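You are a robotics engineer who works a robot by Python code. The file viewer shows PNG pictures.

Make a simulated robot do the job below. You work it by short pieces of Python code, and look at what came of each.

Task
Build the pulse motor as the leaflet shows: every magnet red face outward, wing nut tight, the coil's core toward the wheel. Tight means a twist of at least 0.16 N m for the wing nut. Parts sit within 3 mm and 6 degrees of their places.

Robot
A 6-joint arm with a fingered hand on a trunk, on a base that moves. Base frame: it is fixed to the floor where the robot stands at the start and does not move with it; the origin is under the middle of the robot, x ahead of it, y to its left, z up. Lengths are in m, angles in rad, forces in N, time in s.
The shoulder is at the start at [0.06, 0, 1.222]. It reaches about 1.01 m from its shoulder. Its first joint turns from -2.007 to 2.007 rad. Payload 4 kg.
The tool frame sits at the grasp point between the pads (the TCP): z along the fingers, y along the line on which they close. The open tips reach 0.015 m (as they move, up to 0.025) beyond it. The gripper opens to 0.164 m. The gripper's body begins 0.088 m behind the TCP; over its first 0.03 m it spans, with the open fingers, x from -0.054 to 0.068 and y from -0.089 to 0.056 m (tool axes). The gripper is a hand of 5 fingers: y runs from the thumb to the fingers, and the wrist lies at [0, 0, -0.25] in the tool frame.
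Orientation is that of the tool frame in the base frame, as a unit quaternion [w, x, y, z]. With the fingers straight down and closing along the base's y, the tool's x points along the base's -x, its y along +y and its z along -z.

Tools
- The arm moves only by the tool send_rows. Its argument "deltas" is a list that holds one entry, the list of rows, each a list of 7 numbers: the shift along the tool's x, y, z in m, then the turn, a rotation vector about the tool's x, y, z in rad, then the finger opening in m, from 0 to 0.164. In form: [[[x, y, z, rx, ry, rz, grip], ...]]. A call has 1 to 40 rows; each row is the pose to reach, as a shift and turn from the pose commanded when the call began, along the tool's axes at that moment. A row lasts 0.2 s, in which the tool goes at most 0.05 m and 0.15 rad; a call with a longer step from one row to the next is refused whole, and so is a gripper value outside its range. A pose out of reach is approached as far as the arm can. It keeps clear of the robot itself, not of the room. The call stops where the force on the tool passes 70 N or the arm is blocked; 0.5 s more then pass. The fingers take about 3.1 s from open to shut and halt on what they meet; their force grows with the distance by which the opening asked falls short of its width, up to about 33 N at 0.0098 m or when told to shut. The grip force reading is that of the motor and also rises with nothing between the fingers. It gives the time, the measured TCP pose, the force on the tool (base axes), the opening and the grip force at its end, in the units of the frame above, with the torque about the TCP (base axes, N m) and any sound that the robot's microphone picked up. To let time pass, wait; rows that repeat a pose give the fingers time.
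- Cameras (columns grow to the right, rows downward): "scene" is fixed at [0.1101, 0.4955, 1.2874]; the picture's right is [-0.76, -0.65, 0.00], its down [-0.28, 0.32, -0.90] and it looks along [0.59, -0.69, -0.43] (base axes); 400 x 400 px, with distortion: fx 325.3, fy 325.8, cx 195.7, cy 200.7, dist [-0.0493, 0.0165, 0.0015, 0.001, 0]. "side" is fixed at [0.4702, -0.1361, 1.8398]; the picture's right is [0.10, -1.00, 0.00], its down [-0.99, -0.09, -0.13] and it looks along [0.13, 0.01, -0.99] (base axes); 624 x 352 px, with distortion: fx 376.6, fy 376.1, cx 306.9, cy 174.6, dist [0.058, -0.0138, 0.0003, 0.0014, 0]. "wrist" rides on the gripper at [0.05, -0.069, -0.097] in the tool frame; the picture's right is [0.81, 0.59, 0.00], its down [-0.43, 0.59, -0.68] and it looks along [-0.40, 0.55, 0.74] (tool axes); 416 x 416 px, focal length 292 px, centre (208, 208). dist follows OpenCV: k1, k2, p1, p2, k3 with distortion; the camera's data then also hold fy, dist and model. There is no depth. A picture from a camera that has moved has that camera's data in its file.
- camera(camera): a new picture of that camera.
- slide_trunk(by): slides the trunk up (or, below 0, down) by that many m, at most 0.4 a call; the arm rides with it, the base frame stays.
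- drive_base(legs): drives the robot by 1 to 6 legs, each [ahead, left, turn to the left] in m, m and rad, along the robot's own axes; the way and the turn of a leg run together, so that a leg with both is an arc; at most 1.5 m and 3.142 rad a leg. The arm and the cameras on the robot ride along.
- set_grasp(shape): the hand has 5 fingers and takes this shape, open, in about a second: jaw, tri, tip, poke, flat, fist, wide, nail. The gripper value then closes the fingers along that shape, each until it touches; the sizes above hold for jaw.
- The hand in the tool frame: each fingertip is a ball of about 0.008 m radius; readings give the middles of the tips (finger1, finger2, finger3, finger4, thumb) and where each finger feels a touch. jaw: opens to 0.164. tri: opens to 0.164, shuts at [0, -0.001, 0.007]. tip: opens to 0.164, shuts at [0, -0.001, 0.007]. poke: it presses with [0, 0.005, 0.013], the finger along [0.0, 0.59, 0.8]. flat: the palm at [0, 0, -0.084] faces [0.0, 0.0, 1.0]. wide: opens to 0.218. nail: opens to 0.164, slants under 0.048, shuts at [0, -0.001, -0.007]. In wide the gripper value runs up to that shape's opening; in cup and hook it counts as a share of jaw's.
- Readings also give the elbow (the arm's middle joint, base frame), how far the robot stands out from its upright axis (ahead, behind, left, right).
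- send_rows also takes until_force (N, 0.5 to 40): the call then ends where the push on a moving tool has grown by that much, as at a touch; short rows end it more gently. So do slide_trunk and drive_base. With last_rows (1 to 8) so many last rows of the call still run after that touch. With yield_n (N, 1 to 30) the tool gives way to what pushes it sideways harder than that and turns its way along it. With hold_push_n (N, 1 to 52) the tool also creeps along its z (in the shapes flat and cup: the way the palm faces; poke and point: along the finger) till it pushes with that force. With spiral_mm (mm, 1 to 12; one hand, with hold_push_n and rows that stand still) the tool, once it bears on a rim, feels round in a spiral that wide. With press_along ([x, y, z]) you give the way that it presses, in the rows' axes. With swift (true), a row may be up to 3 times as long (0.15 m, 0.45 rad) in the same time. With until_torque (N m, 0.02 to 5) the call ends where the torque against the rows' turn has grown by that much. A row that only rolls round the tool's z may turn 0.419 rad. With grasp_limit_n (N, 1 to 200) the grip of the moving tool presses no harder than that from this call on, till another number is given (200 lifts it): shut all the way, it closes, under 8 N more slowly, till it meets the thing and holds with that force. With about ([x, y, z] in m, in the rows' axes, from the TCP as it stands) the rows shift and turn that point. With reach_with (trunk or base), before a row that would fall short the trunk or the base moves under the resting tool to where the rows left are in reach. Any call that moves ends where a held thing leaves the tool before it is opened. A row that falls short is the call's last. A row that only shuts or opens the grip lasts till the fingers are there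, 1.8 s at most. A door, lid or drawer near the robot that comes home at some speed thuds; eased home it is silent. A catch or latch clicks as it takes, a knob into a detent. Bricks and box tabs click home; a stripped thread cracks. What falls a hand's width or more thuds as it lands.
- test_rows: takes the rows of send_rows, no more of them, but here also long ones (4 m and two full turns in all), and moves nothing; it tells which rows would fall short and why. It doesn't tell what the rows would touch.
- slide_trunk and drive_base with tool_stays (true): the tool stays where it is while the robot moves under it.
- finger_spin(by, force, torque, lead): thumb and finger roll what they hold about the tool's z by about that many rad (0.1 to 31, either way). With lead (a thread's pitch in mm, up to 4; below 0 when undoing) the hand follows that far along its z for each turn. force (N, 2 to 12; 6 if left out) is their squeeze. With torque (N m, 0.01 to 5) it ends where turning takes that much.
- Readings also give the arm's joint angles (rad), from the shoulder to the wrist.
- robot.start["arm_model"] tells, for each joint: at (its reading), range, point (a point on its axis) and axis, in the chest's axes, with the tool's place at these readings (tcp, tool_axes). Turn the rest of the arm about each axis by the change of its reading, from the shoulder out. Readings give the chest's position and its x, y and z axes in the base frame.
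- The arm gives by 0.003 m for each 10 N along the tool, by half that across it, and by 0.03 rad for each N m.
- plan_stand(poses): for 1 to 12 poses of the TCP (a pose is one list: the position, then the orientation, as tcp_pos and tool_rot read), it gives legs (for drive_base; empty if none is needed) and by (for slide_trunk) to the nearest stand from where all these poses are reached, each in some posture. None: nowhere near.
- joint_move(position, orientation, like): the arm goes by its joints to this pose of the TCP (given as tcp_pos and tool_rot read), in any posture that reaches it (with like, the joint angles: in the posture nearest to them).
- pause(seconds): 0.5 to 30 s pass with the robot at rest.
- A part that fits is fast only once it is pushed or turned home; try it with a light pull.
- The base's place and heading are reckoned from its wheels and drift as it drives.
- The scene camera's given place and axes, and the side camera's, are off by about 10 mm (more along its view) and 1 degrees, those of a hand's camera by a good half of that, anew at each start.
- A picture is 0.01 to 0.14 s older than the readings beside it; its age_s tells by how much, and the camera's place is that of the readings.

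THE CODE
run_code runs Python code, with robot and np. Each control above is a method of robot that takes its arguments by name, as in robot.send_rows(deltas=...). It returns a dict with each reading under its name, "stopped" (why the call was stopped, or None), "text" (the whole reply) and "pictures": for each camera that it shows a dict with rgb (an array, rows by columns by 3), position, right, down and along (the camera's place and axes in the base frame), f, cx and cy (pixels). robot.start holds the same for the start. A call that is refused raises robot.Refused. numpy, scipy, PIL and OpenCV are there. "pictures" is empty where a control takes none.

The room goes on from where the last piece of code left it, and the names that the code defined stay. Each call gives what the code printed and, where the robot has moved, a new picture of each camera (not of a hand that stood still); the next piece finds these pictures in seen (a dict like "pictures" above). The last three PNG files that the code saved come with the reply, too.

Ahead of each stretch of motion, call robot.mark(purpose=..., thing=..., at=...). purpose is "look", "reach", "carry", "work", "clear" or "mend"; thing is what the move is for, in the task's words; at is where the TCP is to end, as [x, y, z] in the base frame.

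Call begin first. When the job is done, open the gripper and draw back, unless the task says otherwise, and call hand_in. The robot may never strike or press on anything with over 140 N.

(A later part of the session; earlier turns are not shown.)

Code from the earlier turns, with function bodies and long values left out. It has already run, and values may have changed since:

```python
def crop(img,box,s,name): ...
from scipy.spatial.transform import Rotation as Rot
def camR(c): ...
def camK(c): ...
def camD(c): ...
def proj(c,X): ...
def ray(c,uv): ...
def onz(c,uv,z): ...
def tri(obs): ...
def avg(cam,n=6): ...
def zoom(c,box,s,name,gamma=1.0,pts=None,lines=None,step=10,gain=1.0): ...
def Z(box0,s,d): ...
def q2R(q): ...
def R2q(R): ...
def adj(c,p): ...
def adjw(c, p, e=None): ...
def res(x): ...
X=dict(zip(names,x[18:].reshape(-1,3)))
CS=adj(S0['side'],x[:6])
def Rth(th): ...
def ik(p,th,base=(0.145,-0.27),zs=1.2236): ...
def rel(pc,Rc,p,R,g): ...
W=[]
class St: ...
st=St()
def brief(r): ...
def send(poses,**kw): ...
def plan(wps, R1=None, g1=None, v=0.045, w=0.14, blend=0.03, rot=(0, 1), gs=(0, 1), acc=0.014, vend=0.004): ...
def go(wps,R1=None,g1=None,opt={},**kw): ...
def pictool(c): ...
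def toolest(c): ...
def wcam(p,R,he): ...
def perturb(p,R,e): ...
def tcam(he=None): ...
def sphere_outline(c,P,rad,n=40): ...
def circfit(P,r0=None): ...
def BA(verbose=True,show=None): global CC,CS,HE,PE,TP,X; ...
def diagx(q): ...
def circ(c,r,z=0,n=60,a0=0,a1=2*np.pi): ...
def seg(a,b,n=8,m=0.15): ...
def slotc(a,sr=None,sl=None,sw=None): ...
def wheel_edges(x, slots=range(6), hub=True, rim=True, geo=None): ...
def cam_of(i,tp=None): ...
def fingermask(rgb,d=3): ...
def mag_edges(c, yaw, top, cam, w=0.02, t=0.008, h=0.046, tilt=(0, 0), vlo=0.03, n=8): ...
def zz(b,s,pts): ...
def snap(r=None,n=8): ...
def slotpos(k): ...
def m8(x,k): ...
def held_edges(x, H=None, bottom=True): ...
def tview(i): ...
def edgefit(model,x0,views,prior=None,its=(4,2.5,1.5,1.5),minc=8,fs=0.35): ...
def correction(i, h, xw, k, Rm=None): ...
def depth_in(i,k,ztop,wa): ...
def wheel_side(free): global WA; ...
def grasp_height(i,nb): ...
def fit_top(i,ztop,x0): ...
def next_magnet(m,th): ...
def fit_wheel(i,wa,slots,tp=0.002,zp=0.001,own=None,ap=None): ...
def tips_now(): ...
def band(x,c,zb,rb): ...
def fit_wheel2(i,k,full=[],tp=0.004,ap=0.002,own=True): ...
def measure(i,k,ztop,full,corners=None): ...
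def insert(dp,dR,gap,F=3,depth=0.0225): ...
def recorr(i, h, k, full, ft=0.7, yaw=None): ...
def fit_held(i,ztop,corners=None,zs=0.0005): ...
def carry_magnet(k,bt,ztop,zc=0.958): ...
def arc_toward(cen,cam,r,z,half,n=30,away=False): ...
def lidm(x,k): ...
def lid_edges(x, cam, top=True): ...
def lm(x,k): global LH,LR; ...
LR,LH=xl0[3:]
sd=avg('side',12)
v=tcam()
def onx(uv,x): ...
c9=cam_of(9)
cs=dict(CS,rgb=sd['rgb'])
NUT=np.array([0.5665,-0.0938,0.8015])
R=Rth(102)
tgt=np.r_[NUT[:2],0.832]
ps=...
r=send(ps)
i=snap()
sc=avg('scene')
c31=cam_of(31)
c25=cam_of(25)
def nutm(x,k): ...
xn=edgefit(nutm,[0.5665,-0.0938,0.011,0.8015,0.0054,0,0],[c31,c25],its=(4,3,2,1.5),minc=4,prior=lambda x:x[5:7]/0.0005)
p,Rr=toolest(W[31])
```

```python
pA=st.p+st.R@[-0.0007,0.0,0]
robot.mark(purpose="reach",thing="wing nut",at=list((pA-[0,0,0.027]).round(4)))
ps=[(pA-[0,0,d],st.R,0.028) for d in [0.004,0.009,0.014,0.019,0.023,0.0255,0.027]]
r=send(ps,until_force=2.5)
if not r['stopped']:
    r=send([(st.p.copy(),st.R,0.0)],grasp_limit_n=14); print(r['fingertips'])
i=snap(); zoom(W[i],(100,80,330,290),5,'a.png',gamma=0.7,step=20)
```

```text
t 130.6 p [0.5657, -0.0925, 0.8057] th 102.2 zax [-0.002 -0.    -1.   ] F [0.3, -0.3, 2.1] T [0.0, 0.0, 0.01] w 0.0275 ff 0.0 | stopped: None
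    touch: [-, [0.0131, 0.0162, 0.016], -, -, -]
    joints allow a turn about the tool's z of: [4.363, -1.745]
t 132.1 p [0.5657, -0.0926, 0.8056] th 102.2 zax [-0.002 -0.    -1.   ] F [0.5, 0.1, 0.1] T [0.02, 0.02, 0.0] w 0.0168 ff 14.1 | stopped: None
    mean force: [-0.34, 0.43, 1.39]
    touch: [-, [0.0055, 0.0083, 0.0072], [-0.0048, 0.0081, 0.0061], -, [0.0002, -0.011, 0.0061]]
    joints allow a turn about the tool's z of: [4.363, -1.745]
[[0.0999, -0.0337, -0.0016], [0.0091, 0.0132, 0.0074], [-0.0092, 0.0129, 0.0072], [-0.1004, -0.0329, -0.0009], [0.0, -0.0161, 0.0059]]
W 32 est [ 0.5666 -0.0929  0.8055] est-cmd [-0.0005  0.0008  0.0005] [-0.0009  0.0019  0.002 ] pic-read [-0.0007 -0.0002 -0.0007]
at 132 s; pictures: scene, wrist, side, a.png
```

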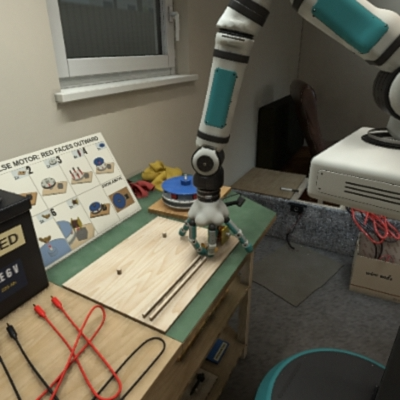

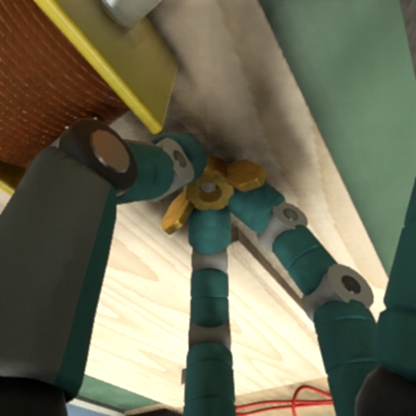

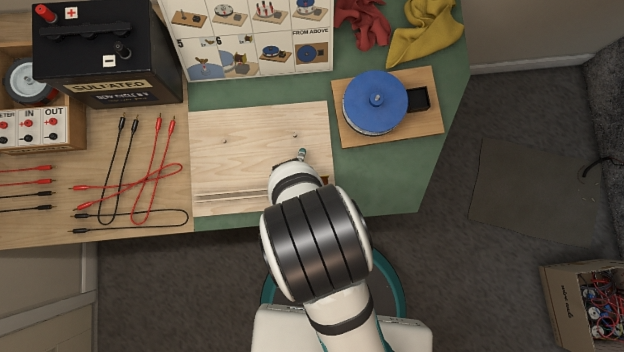

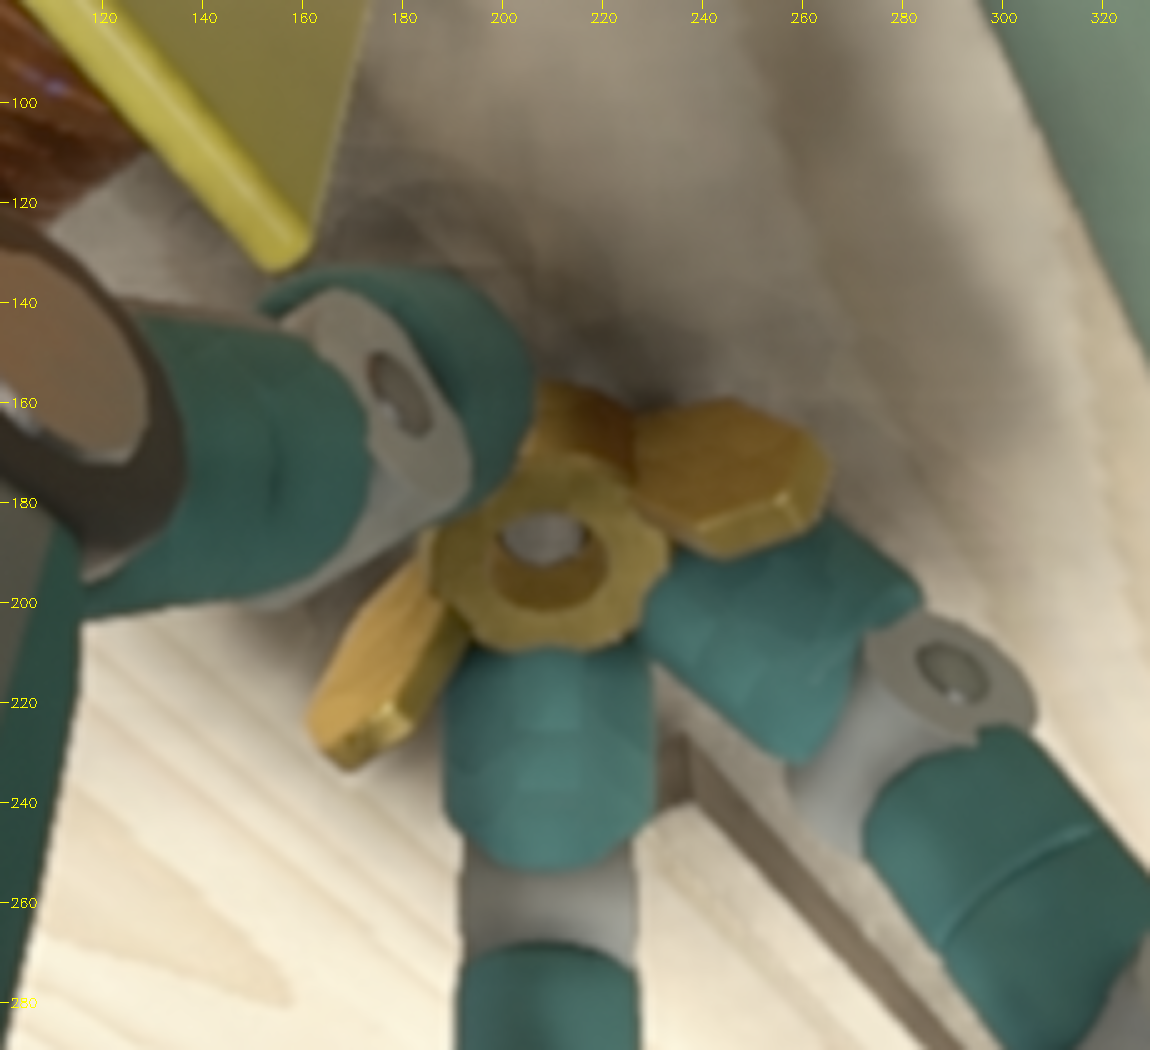

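```python
def nut_edges(x):
    # x: centre of the nut's upper face in the tool frame, tilt
    R=Rot.from_rotvec([x[3],x[4],0]).as_matrix(); a=np.radians(-54)
    E=[circ((0,0),0.0053,0,30),circ((0,0),0.0103,0,10,a-0.15,a+0.5),circ((0,0),0.0103,0,10,a+np.pi-0.35,a+np.pi+0.35),circ((0,0),0.0103,NH,10,a+0.05,a+0.6)]
    return [(P@R.T+x[:3],0) for P in E]
NH=0.0133
def fit_nut(i,z0):
    v=tview(i); x=edgefit(lambda x,k:nut_edges(x),[0,0,z0,0,0],[v],prior=lambda x:np.r_[(x[2]-z0)/0.0002,x[3:5]/0.01],its=(4,3,2,1.5),minc=3); return x,v
nx0,v=fit_nut(32,0.0034); print(nx0,circfit(np.array(W[32]['tips'])[[1,2,4]]))
zoom(v,(160,140,270,240),8,'b.png',gamma=0.7,lines=[proj(v,P) for P,s in nut_edges(nx0)])
R=Rth(165); hov=np.r_[0.8162,-0.2855,0.9022+0.007+NH]-R@nx0[:3]+[0.0006,0,0.0005]
robot.mark(purpose="carry",thing="wing nut",at=list(hov.round(4)))
r=go([np.r_[st.p[:2],0.945],np.r_[hov[:2],0.945],hov],R,blend=[0.07,0.012],rot=(0.25,0.9),v=0.04,acc=0.009,vend=0.003); print(r['fingertips'])
i=snap(); zoom(W[i],(0,0,416,416),3,'a.png',gamma=0.7,step=20)
```

```text
edges 50 of 60 med|r| 0.17
[-0.0004  0.0007  0.0034 -0.0043 -0.0033] [ 0.0002 -0.0001  0.016 ]
t 135.7 p [0.8166, -0.2857, 0.9263] th 165.0 zax [-0.    -0.003 -1.   ] F [-0.7, -0.5, 0.3] T [0.02, 0.01, -0.03] w 0.0162 ff 13.5 | stopped: None
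    touch: [-, [0.0056, 0.0076, 0.0068], [-0.0059, 0.0077, 0.0074], -, [0.0006, -0.0101, 0.0061]]
    joints allow a turn about the tool's z of: [5.76, 0.0]
[[0.0886, -0.029, 0.0051], [0.0091, 0.0132, 0.0074], [-0.009, 0.0123, 0.0068], [-0.0908, -0.03, 0.005], [0.0, -0.0161, 0.0059]]
W 33 est [ 0.8176 -0.2866  0.9262] est-cmd [ 0.0002 -0.0006 -0.0002] [-0.0025  0.0006  0.0006] pic-read [-0.0006 -0.0015 -0.0007]
at 136 s; pictures: scene, wrist, side, b.png, a.png
```

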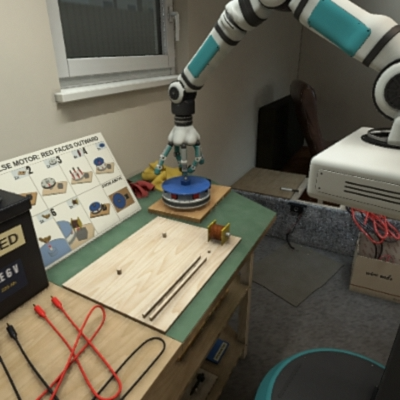

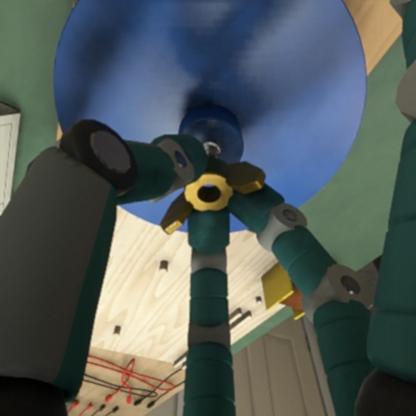

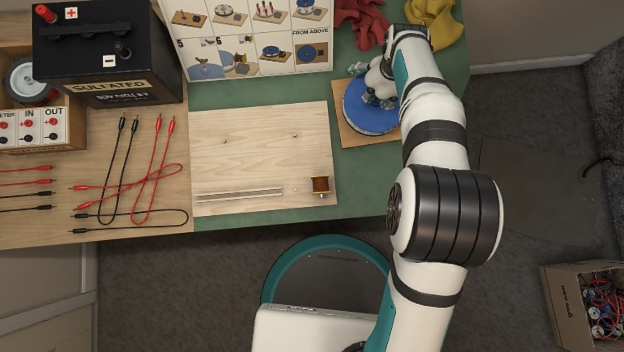

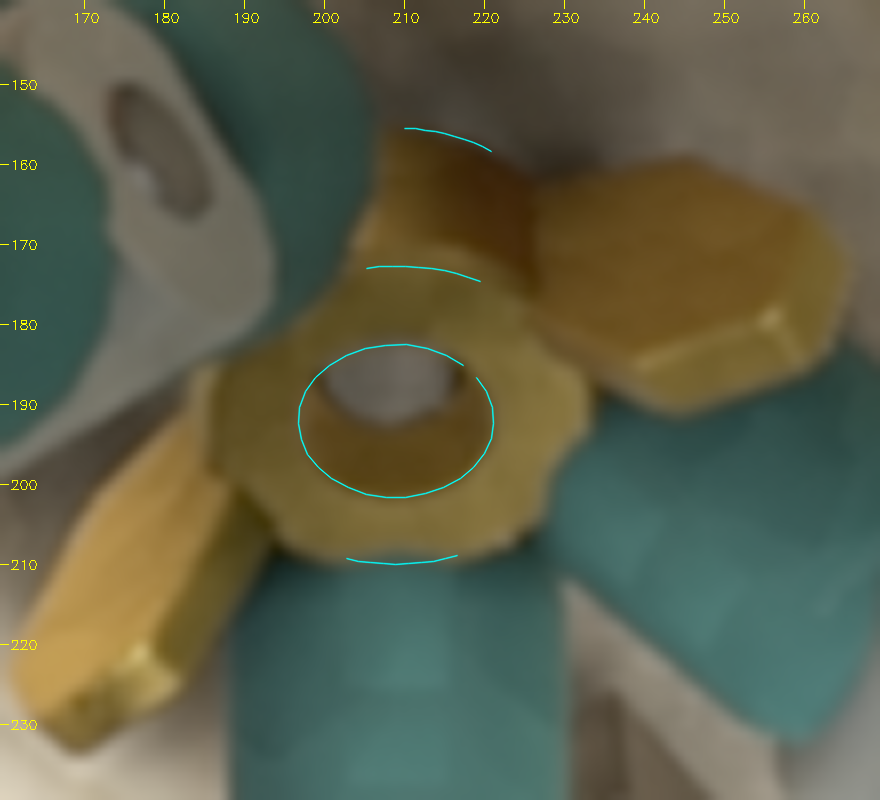

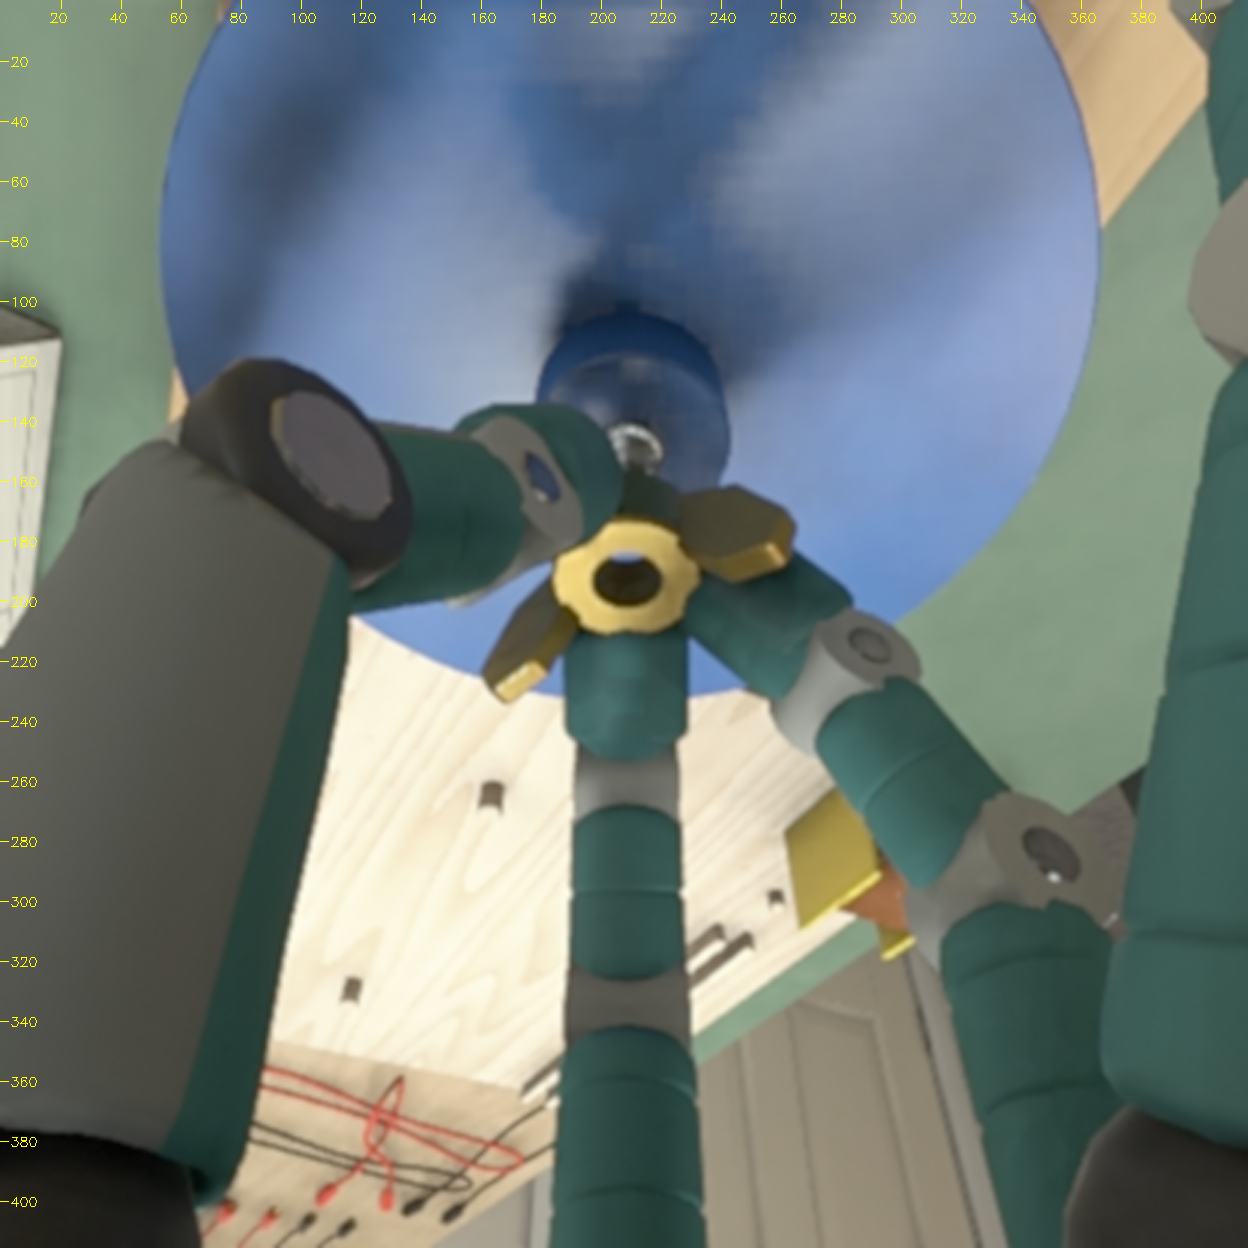

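```python
def lid_in(i):
    c=cam_of(i); c['mask']=fingermask(c['rgb'])
    def m(x,k):
        E=lid_edges(x,c); return [E[0],E[2]]
    x=edgefit(m,[0.8162,-0.2855,0.8678,0,0],[c],its=(6,4,2,1.5),minc=3,prior=lambda x:np.r_[x[3:5]/0.002]); return x,c,m(x,0)
xl,c,E=lid_in(i); print(xl)
p,Rr=toolest(W[i]); sh=Rr.T@(xl[:3]+[0,0,0.9022-0.8678]-p); print('shaft tip in tool',sh)
nx,v=fit_nut(i,0.0034); print(nx,circfit(np.array(W[i]['tips'])[[1,2,4]]))
zoom(v,(40,0,380,250),4,'a.png',gamma=0.7,lines=[proj(v,P) for P,s in nut_edges(nx)]+[proj(c,P) for P,s in E]+[proj(c,circ(xl[:2],0.0061,xl[2]+LH,30))])
```

```text
edges 91 of 130 med|r| 0.27
[ 0.8164 -0.2862  0.8682 -0.0026 -0.0002]
shaft tip in tool [-0.0002  0.0013  0.0236]
  edges 53 of 60 med|r| 0.27
[-0.0008  0.0009  0.0035  0.001  -0.0023] [ 0.0007 -0.0003  0.0159]
at 136 s; pictures: a.png
```

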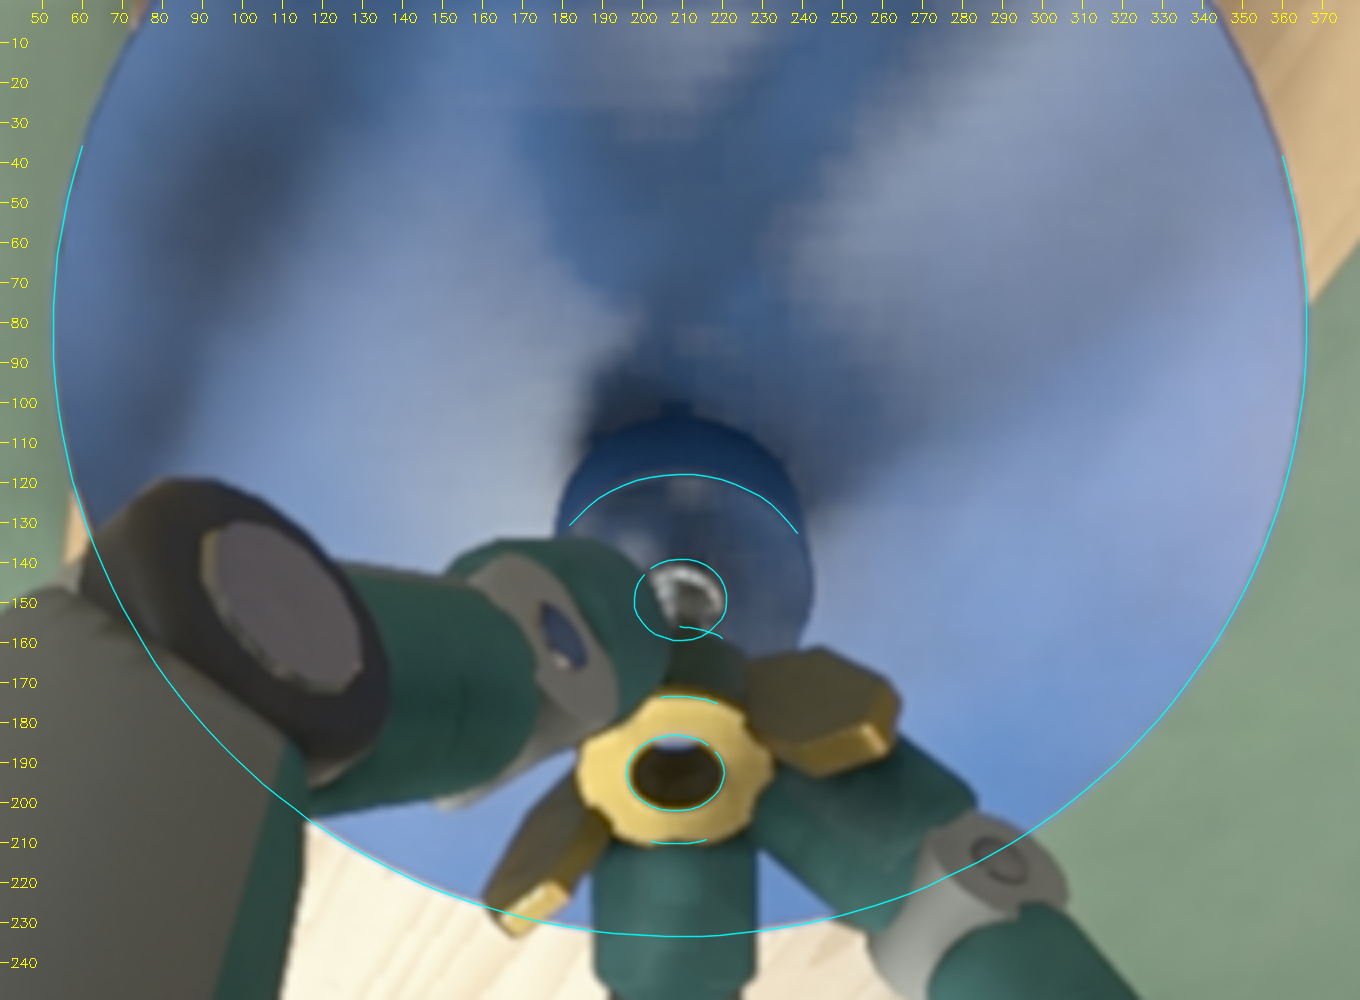

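```python
pA=st.p+st.R@[0.0002,0.0008,0]
robot.mark(purpose="carry",thing="wing nut",at=list((pA-[0,0,0.011]).round(4)))
ps=[(pA-[0,0,d],st.R,st.g) for d in [0.002,0.004,0.006,0.0075,0.009,0.0105,0.012,0.0135,0.015,0.0165,0.018,0.0195,0.021]]
r=send(ps,until_force=3); i=snap()
if r['stopped']: st.p=np.r_[pA[:2],toolest(W[i])[0][2]]; st.R=Rth(165)
def nut_state(i,z0=0.003):
    xl,c,E=lid_in(i); p,Rr=toolest(W[i]); sh=Rr.T@(xl[:3]+[0,0,0.9022-0.8678]-p); print('shaft tip in tool',sh,'lid',xl)
    nx,v=fit_nut(i,z0); print('nut',nx)
    zoom(v,(150,110,280,245),8,'a.png',gamma=0.7); return sh,nx
sh,nx=nut_state(i)
```

```text
t 138.7 p [0.816, -0.2853, 0.9096] th 165.0 zax [-0.    -0.003 -1.   ] F [-1.5, 0.0, 0.3] T [-0.01, 0.01, -0.03] w 0.0165 ff 14.3 | stopped: stopped in row 12: the force on the tool changed by as much as was asked; the commanded pose now lies on the row's line, as far along as the tool got
    touch: [-, [0.0061, 0.0085, 0.0068], [-0.0053, 0.0074, 0.0065], -, [-0.0005, -0.0114, 0.0064]]
    joints allow a turn about the tool's z of: [5.76, 0.0]
    stopped in row 12: the force on the tool changed by as much as was asked; the commanded pose now lies on the row's line, as far along as the tool got
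W 34 est [ 0.8169 -0.2851  0.9091] est-cmd [ 0.0009  0.0002 -0.0005] [ 0.0004  0.0005 -0.0004] pic-read [-0.0008  0.0008 -0.0015]
  edges 83 of 130 med|r| 0.21
shaft tip in tool [-0.0001  0.0004  0.0062] lid [ 0.8166 -0.2849  0.8685 -0.0051  0.0003]
  edges 53 of 60 med|r| 0.11
nut [-0.0004  0.0006  0.003   0.0008  0.0029]
at 139 s; pictures: scene, wrist, side, a.png
```

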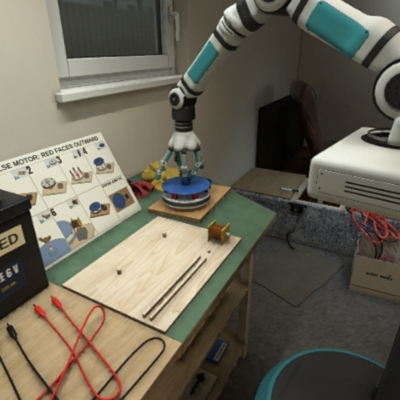

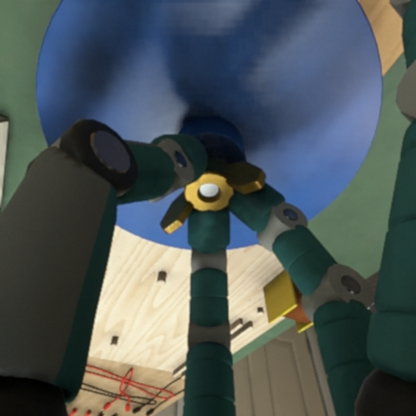

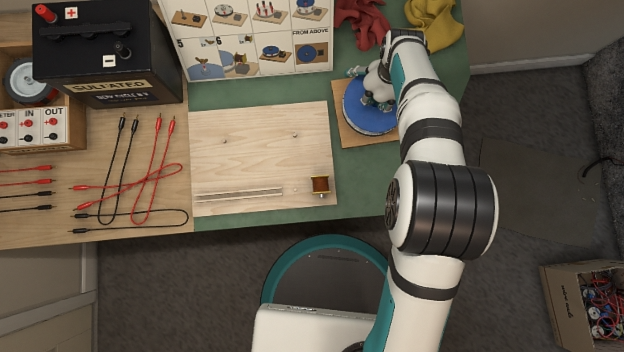

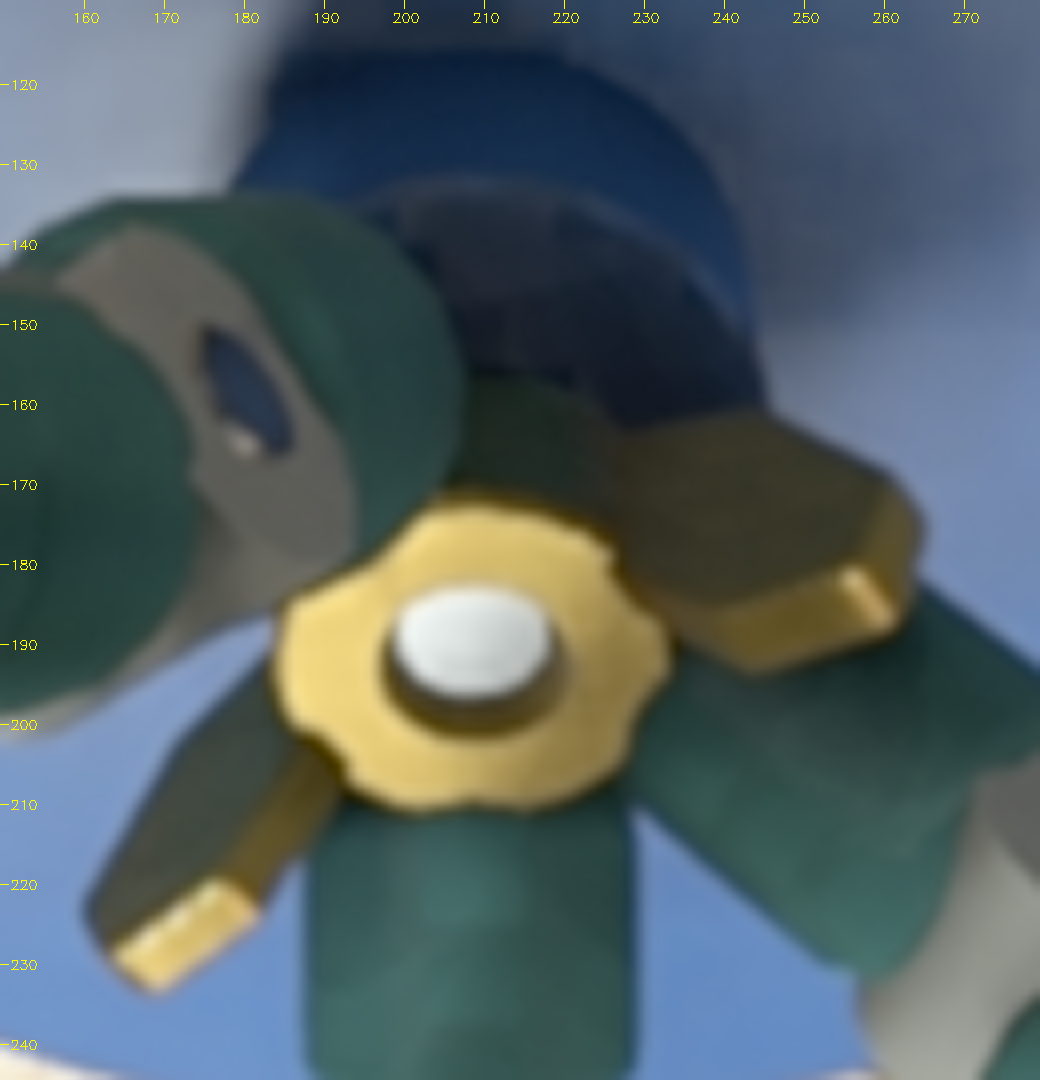

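```python
def th_of(R): return np.degrees(np.arctan2(R[1,1],R[0,1]))
robot.mark(purpose="work",thing="wing nut",at=[0.8165,-0.2853,0.908])
angs=np.r_[0.1,0.3,np.linspace(0.62,5.5,14),5.7,5.76]
r=robot.send_rows(deltas=[[[0,0,0,0,0,float(a),0.0] for a in angs]],hold_push_n=3,until_torque=0.12); st.r=r; brief(r)
st.p=np.array(r['tcp_pos']); st.R=Rth(th_of(q2R(r['tool_rot']))); print(r['joint angles'])
i=snap(); sh,nx=nut_state(i)
```

```text
t 143.8 p [0.8155, -0.2863, 0.9065] th -165.2 zax [-0.004 -0.002 -1.   ] F [-0.7, 0.6, 2.1] T [-0.02, 0.0, 0.05] w 0.0171 ff 14.2 | stopped: None
    touch: [-, [0.0063, 0.0076, 0.0062], [-0.0057, 0.008, 0.0058], -, [-0.0001, -0.0106, 0.0065]]
    joints allow a turn about the tool's z of: [0.0, -5.76]
[0.019, 0.881, 0.0, 1.475, 0.0, 0.789, 2.861]
W 35 est [ 0.8163 -0.2859  0.9067] est-cmd [0.0008 0.0004 0.0002] [-0.0011  0.0034  0.0007] pic-read [-0.0011  0.001  -0.0001]
  edges 83 of 130 med|r| 0.23
shaft tip in tool [0.     0.0003 0.0039] lid [ 0.816  -0.286   0.8684 -0.0036 -0.0027]
  edges 47 of 60 med|r| 0.09
nut [-0.0009  0.0009  0.003   0.0006 -0.0001]
at 144 s; pictures: scene, wrist, side, a.png
```

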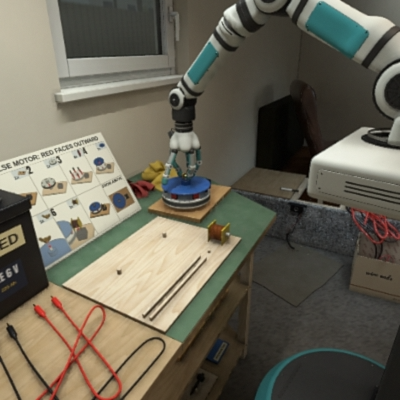

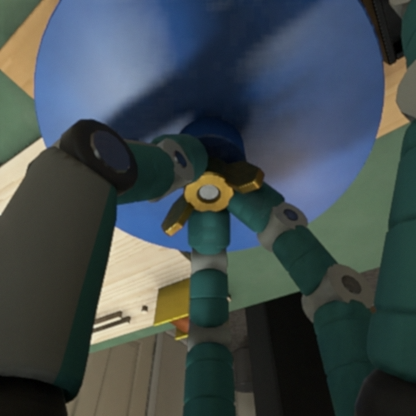

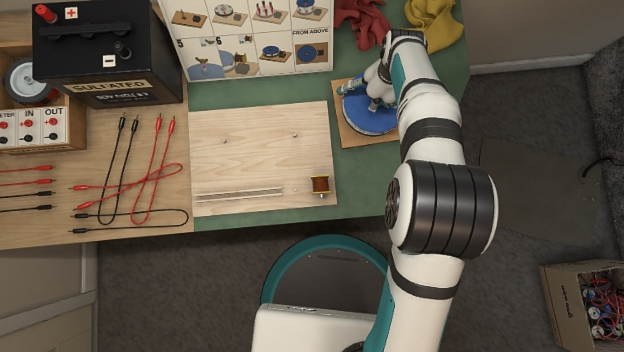

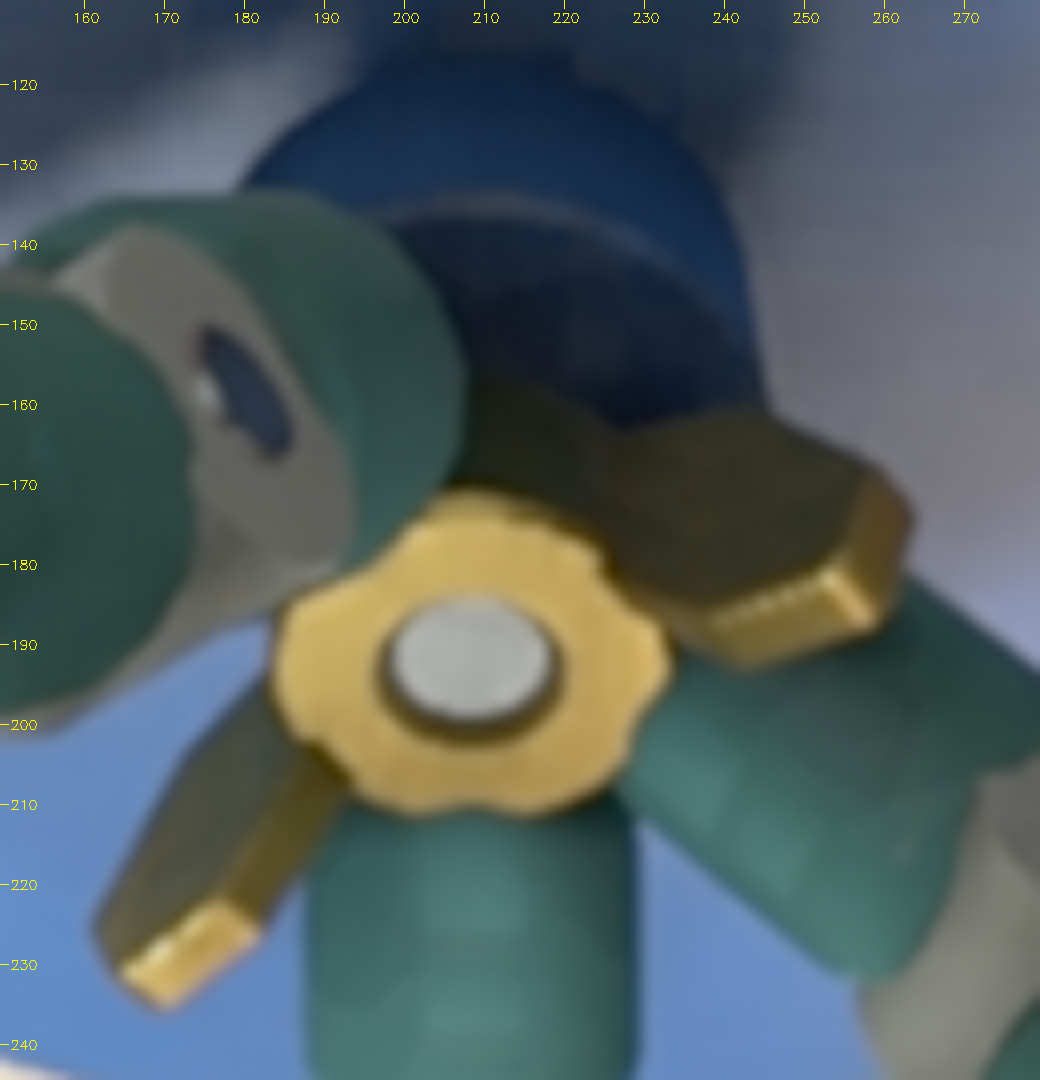

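```python
def wing_angle(i,tipsuv):
    v=tview(i); P=onz(v,tipsuv,-0.0075); d=P[0]-P[1]; return np.degrees(np.arctan2(d[1],d[0])),np.linalg.norm(d)
print(wing_angle(i,[(256.5,184.5),(168,233)]))
def turnprof(A,vmax=0.4,acc=0.16):
    n=1
    while True:
        v=np.minimum(vmax,acc*np.minimum(np.arange(1,n+1),np.arange(n,0,-1)))
        if v.sum()>=A: return np.cumsum(v)*A/v.sum()
        n+=1
def regrip(beta,up=0.0,dxy=(0,0),lim=14):
    th=th_of(st.R); b=np.radians(beta); d=st.R.T@np.array([dxy[0],dxy[1],up])
    an=turnprof(b); rows=[[0,0,0,0,0,0,0.068]]+[list(d*min(1,(k+1)/3))+[0,0,-float(a),0.068] for k,a in enumerate(an)]
    rows+=[list(d)+[0,0,-float(b),0.068],list(d)+[0,0,-float(b),0.0]]
    r=robot.send_rows(deltas=[rows],grasp_limit_n=lim); st.r=r; brief(r)
    st.p=st.p+[dxy[0],dxy[1],up]; st.R=Rth(th+beta); st.g=0.0; return r
def screw(deg,vmax=0.4,tq=0.12,lead=0.0015):
    th=th_of(st.R); an=turnprof(np.radians(deg),vmax)
    r=robot.send_rows(deltas=[[[0,0,float(a/2/np.pi*lead),0,0,float(a),0.0] for a in an]],until_torque=tq); st.r=r; brief(r)
    if r['stopped']:
        t2=th_of(q2R(r['tool_rot'])); done=(th-t2)%360; st.R=Rth(t2)
    else: done=deg; st.R=Rth(th-deg)
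    st.p=st.p-[0,0,done/360*lead]; print('turned',done); return r
st.p=np.array([0.8162,-0.2857,0.9060])
robot.mark(purpose="work",thing="wing nut",at=[0.8162,-0.2857,0.9055])
r=regrip(331,up=0.0008); print(r['fingertips'])
i=snap(); sh,nx=nut_state(i)
```

```text
(np.float64(-0.6182910111010035), np.float64(0.044616952263014646))
t 151.7 p [0.8154, -0.2861, 0.9063] th 165.8 zax [-0.001 -0.006 -1.   ] F [-1.5, -0.3, 0.8] T [0.0, 0.0, 0.0] w 0.0185 ff 0.1 | stopped: None
    mean force: [-0.01, -0.3, 0.17]
    touch: [-, -, [-0.0138, 0.0104, 0.0081], -, [-0.0018, -0.0115, 0.007]]
    joints allow a turn about the tool's z of: [5.934, 0.0]
[[0.1131, -0.0357, -0.0108], [0.0101, 0.0155, 0.0072], [-0.0097, 0.0166, 0.0073], [-0.1115, -0.0375, -0.01], [-0.0004, -0.0179, 0.0074]]
W 36 est [ 0.8165 -0.286   0.9064] est-cmd [ 0.0003 -0.0003 -0.0004] [-0.0057  0.0009 -0.0002] pic-read [-0.0004  0.0005 -0.0002]
  edges 79 of 130 med|r| 0.26
shaft tip in tool [-0.     -0.0003  0.0039] lid [ 0.8168 -0.2861  0.8681 -0.0038  0.0005]
  edges 46 of 60 med|r| 0.20
nut [-0.0011  0.0011  0.003  -0.0067 -0.0043]
at 152 s; pictures: scene, wrist, side, a.png
```

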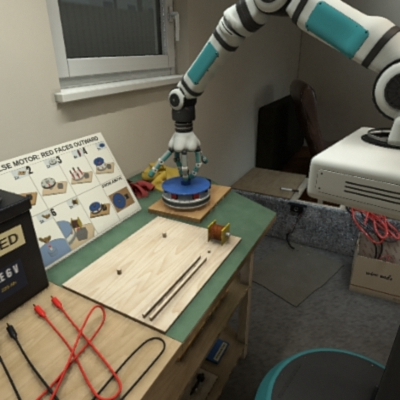

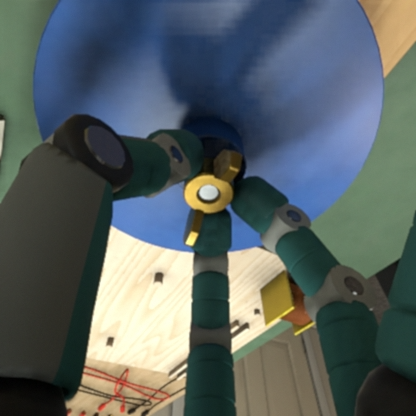

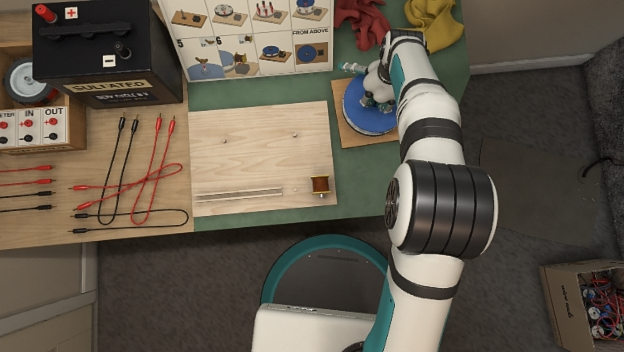

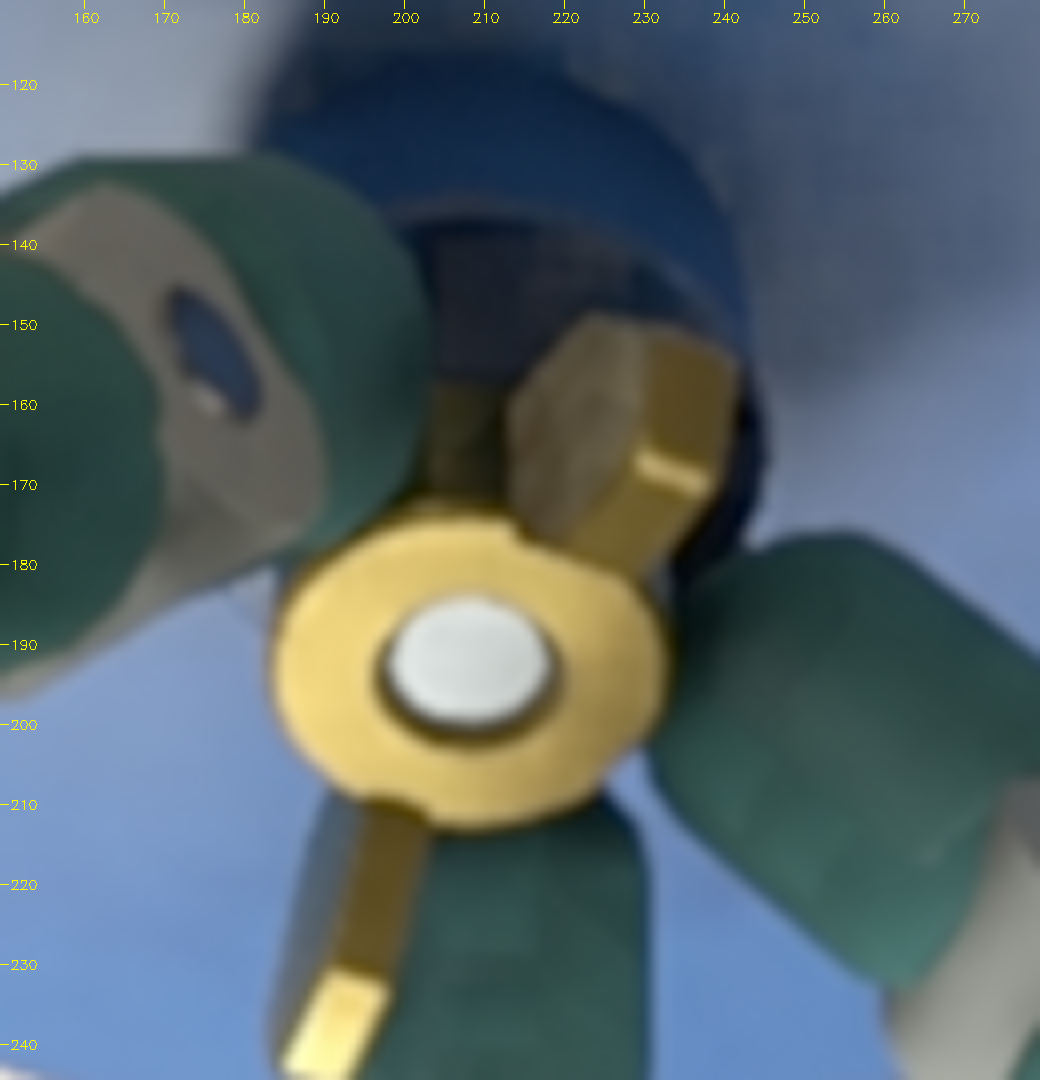

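```python
def screw(deg,vmax=0.4,tq=0.12,lead=0.0015,wait=2):
    th=th_of(st.R); an=np.r_[np.zeros(wait),turnprof(np.radians(deg),vmax)]
    r=robot.send_rows(deltas=[[[0,0,float(a/2/np.pi*lead),0,0,float(a),0.0] for a in an]],until_torque=tq); st.r=r; brief(r)
    if r['stopped']:
        t2=th_of(q2R(r['tool_rot'])); done=(th-t2+5)%360-5; st.R=Rth(t2)
    else: done=deg; st.R=Rth(th-deg)
    st.p=st.p-[0,0,done/360*lead]; print('turned',done); return r
r=screw(332); print(r['fingertips'])
i=snap(); sh,nx=nut_state(i)
```

```text
t 155.9 p [0.8146, -0.2861, 0.9045] th -166.4 zax [-0.002  0.001 -1.   ] F [-3.4, -1.9, -0.5] T [0.02, 0.0, 0.04] w 0.0183 ff 13.6 | stopped: None
    touch: [-, [0.0055, 0.0074, 0.0059], [-0.0066, 0.0097, 0.0068], -, [0.0001, -0.0103, 0.0055]]
    joints allow a turn about the tool's z of: [0.0, -5.76]
turned 332
[[0.0892, -0.0288, 0.0046], [0.0083, 0.0127, 0.0059], [-0.0078, 0.0133, 0.0068], [-0.089, -0.0284, 0.0047], [-0.0008, -0.0171, 0.0057]]
W 37 est [ 0.8155 -0.2856  0.9046] est-cmd [-0.0007  0.0001 -0.0008] [ 0.0009 -0.0003 -0.0027] pic-read [-0.0009  0.0012 -0.0003]
  edges 83 of 130 med|r| 0.23
shaft tip in tool [-0.     -0.0005  0.002 ] lid [ 0.8159 -0.2855  0.8682 -0.0035 -0.0005]
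  edges 47 of 60 med|r| 0.22
nut [-0.0016  0.001   0.003  -0.0052 -0.0022]
at 156 s; pictures: scene, wrist, side, a.png
```

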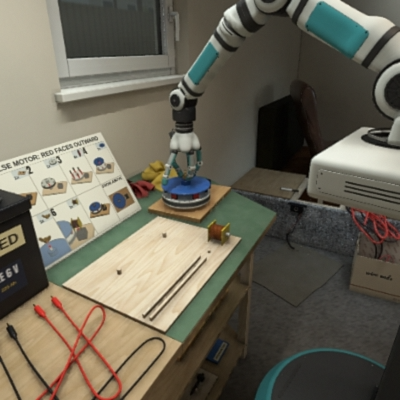

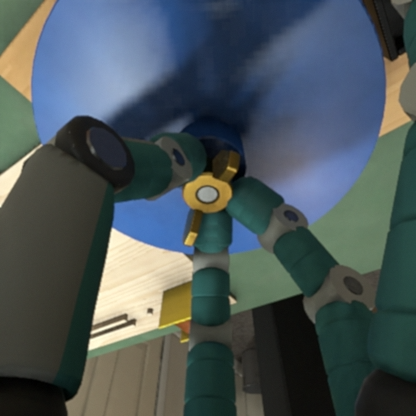

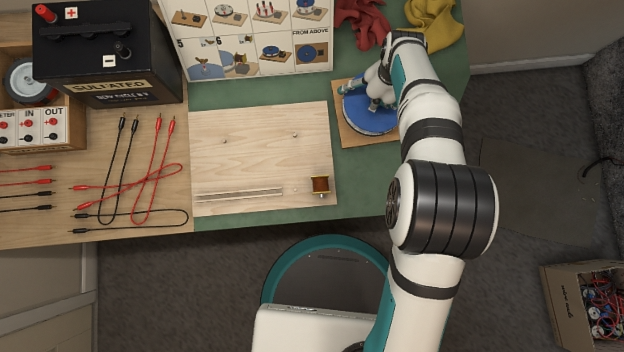

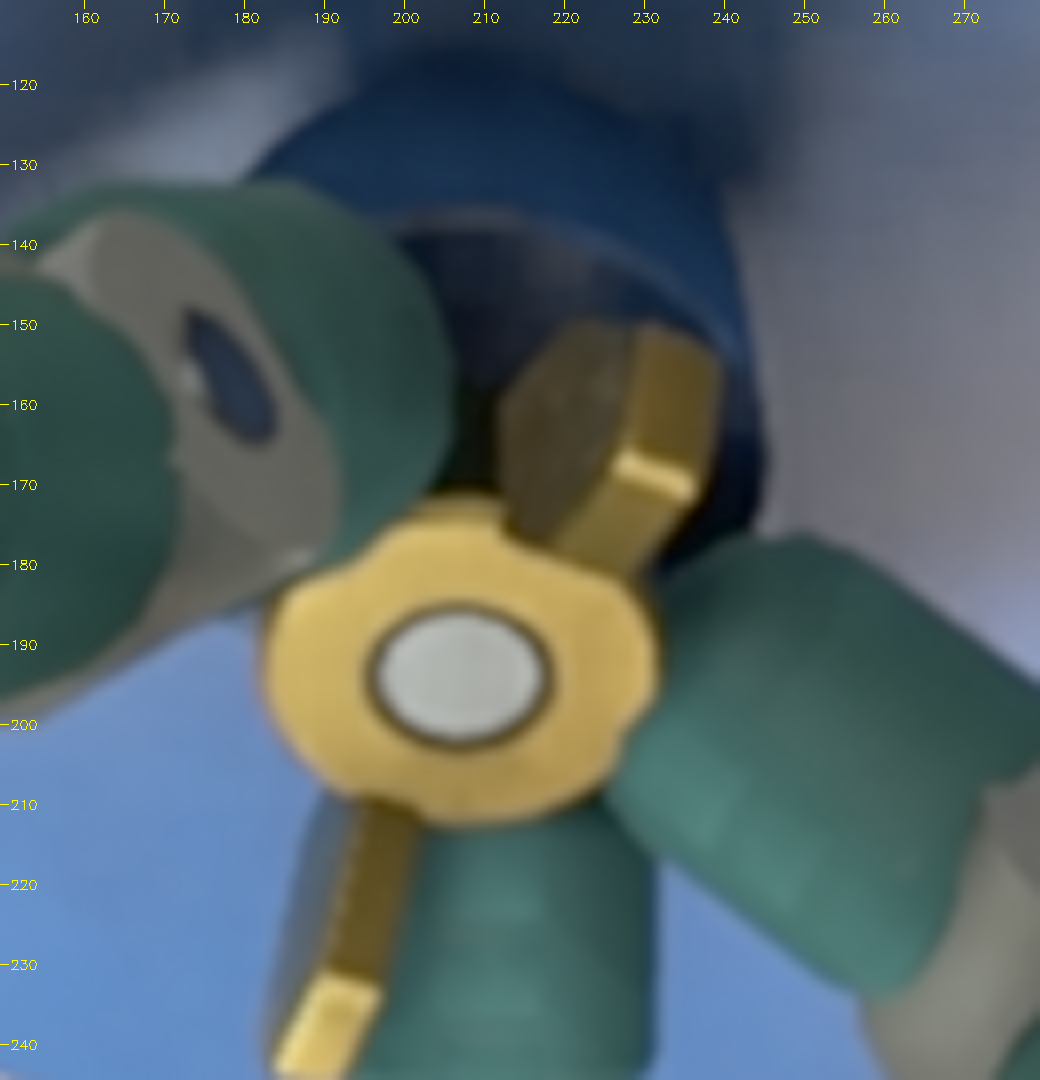

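```python
def gap_nut(i,cen_uv,bot_v,hub_v):
    # heights from the picture, all on the shaft's axis: tip, nut's lower edge, lid hub's upper edge
    c=cam_of(i); ax=onz(c,[cen_uv],0.9022)[0]; d=(c['position']-ax)[:2]; d/=np.linalg.norm(d); out=[]
    for rad,vv in ((0.011,bot_v),(0.0178,hub_v)):
        zs=np.linspace(0.88,0.9,201); P=np.c_[np.tile(ax[:2]+rad*d,(201,1)),zs]; out.append(np.interp(vv,proj(c,P)[:,1],zs))
    print('axis',ax,'nut bottom %.4f hub top %.4f'%tuple(out))
gap_nut(36,(208,192),157.0,134.0)
robot.mark(purpose="work",thing="wing nut",at=[0.8162,-0.2857,0.905])
r=regrip(226,up=0.0006,dxy=(0.0002,0))
r=screw(226,wait=1 if r['finger_force']<10 else 0); print(r['fingertips'])
i=snap(); sh,nx=nut_state(i)
```

```text
axis [ 0.816  -0.2849  0.9022] nut bottom 0.8914 hub top 0.8833
t 162.7 p [0.8161, -0.2863, 0.9065] th 59.7 zax [-0.001 -0.002 -1.   ] F [-1.1, 0.2, 0.1] T [0.0, 0.03, -0.03] w 0.0178 ff 9.7 | stopped: None
    mean force: [-0.05, -0.3, 0.12]
    touch: [-, [0.0068, 0.0094, 0.0076], [-0.0058, 0.0094, 0.007], -, [0.0009, -0.0112, 0.0073]]
    joints allow a turn about the tool's z of: [4.014, -1.92]
t 165.8 p [0.8159, -0.2859, 0.905] th -166.2 zax [ 0.    -0.003 -1.   ] F [-0.9, 0.6, -0.5] T [-0.03, 0.01, 0.05] w 0.0169 ff 9.5 | stopped: None
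    touch: [-, [0.0074, 0.0082, 0.0071], [-0.0053, 0.0091, 0.0061], -, [-0.0014, -0.0104, 0.0062]]
    joints allow a turn about the tool's z of: [0.0, -5.76]
turned 226
[[0.0891, -0.029, 0.0049], [0.0101, 0.012, 0.0061], [-0.0105, 0.013, 0.0056], [-0.0922, -0.0299, 0.0046], [-0.0003, -0.0162, 0.0061]]
W 38 est [ 0.8163 -0.2858  0.9049] est-cmd [-0.0001 -0.0001 -0.0001] [-0.0023 -0.0006 -0.0004] pic-read [-0.0018  0.0004 -0.0006]
  edges 82 of 130 med|r| 0.23
shaft tip in tool [-0.0005  0.0008  0.0019] lid [ 0.8154 -0.2856  0.8687 -0.0043 -0.0027]
  edges 45 of 60 med|r| 0.27
nut [-0.0013  0.0013  0.003   0.0006 -0.0018]
at 166 s; pictures: scene, wrist, side, a.png
```

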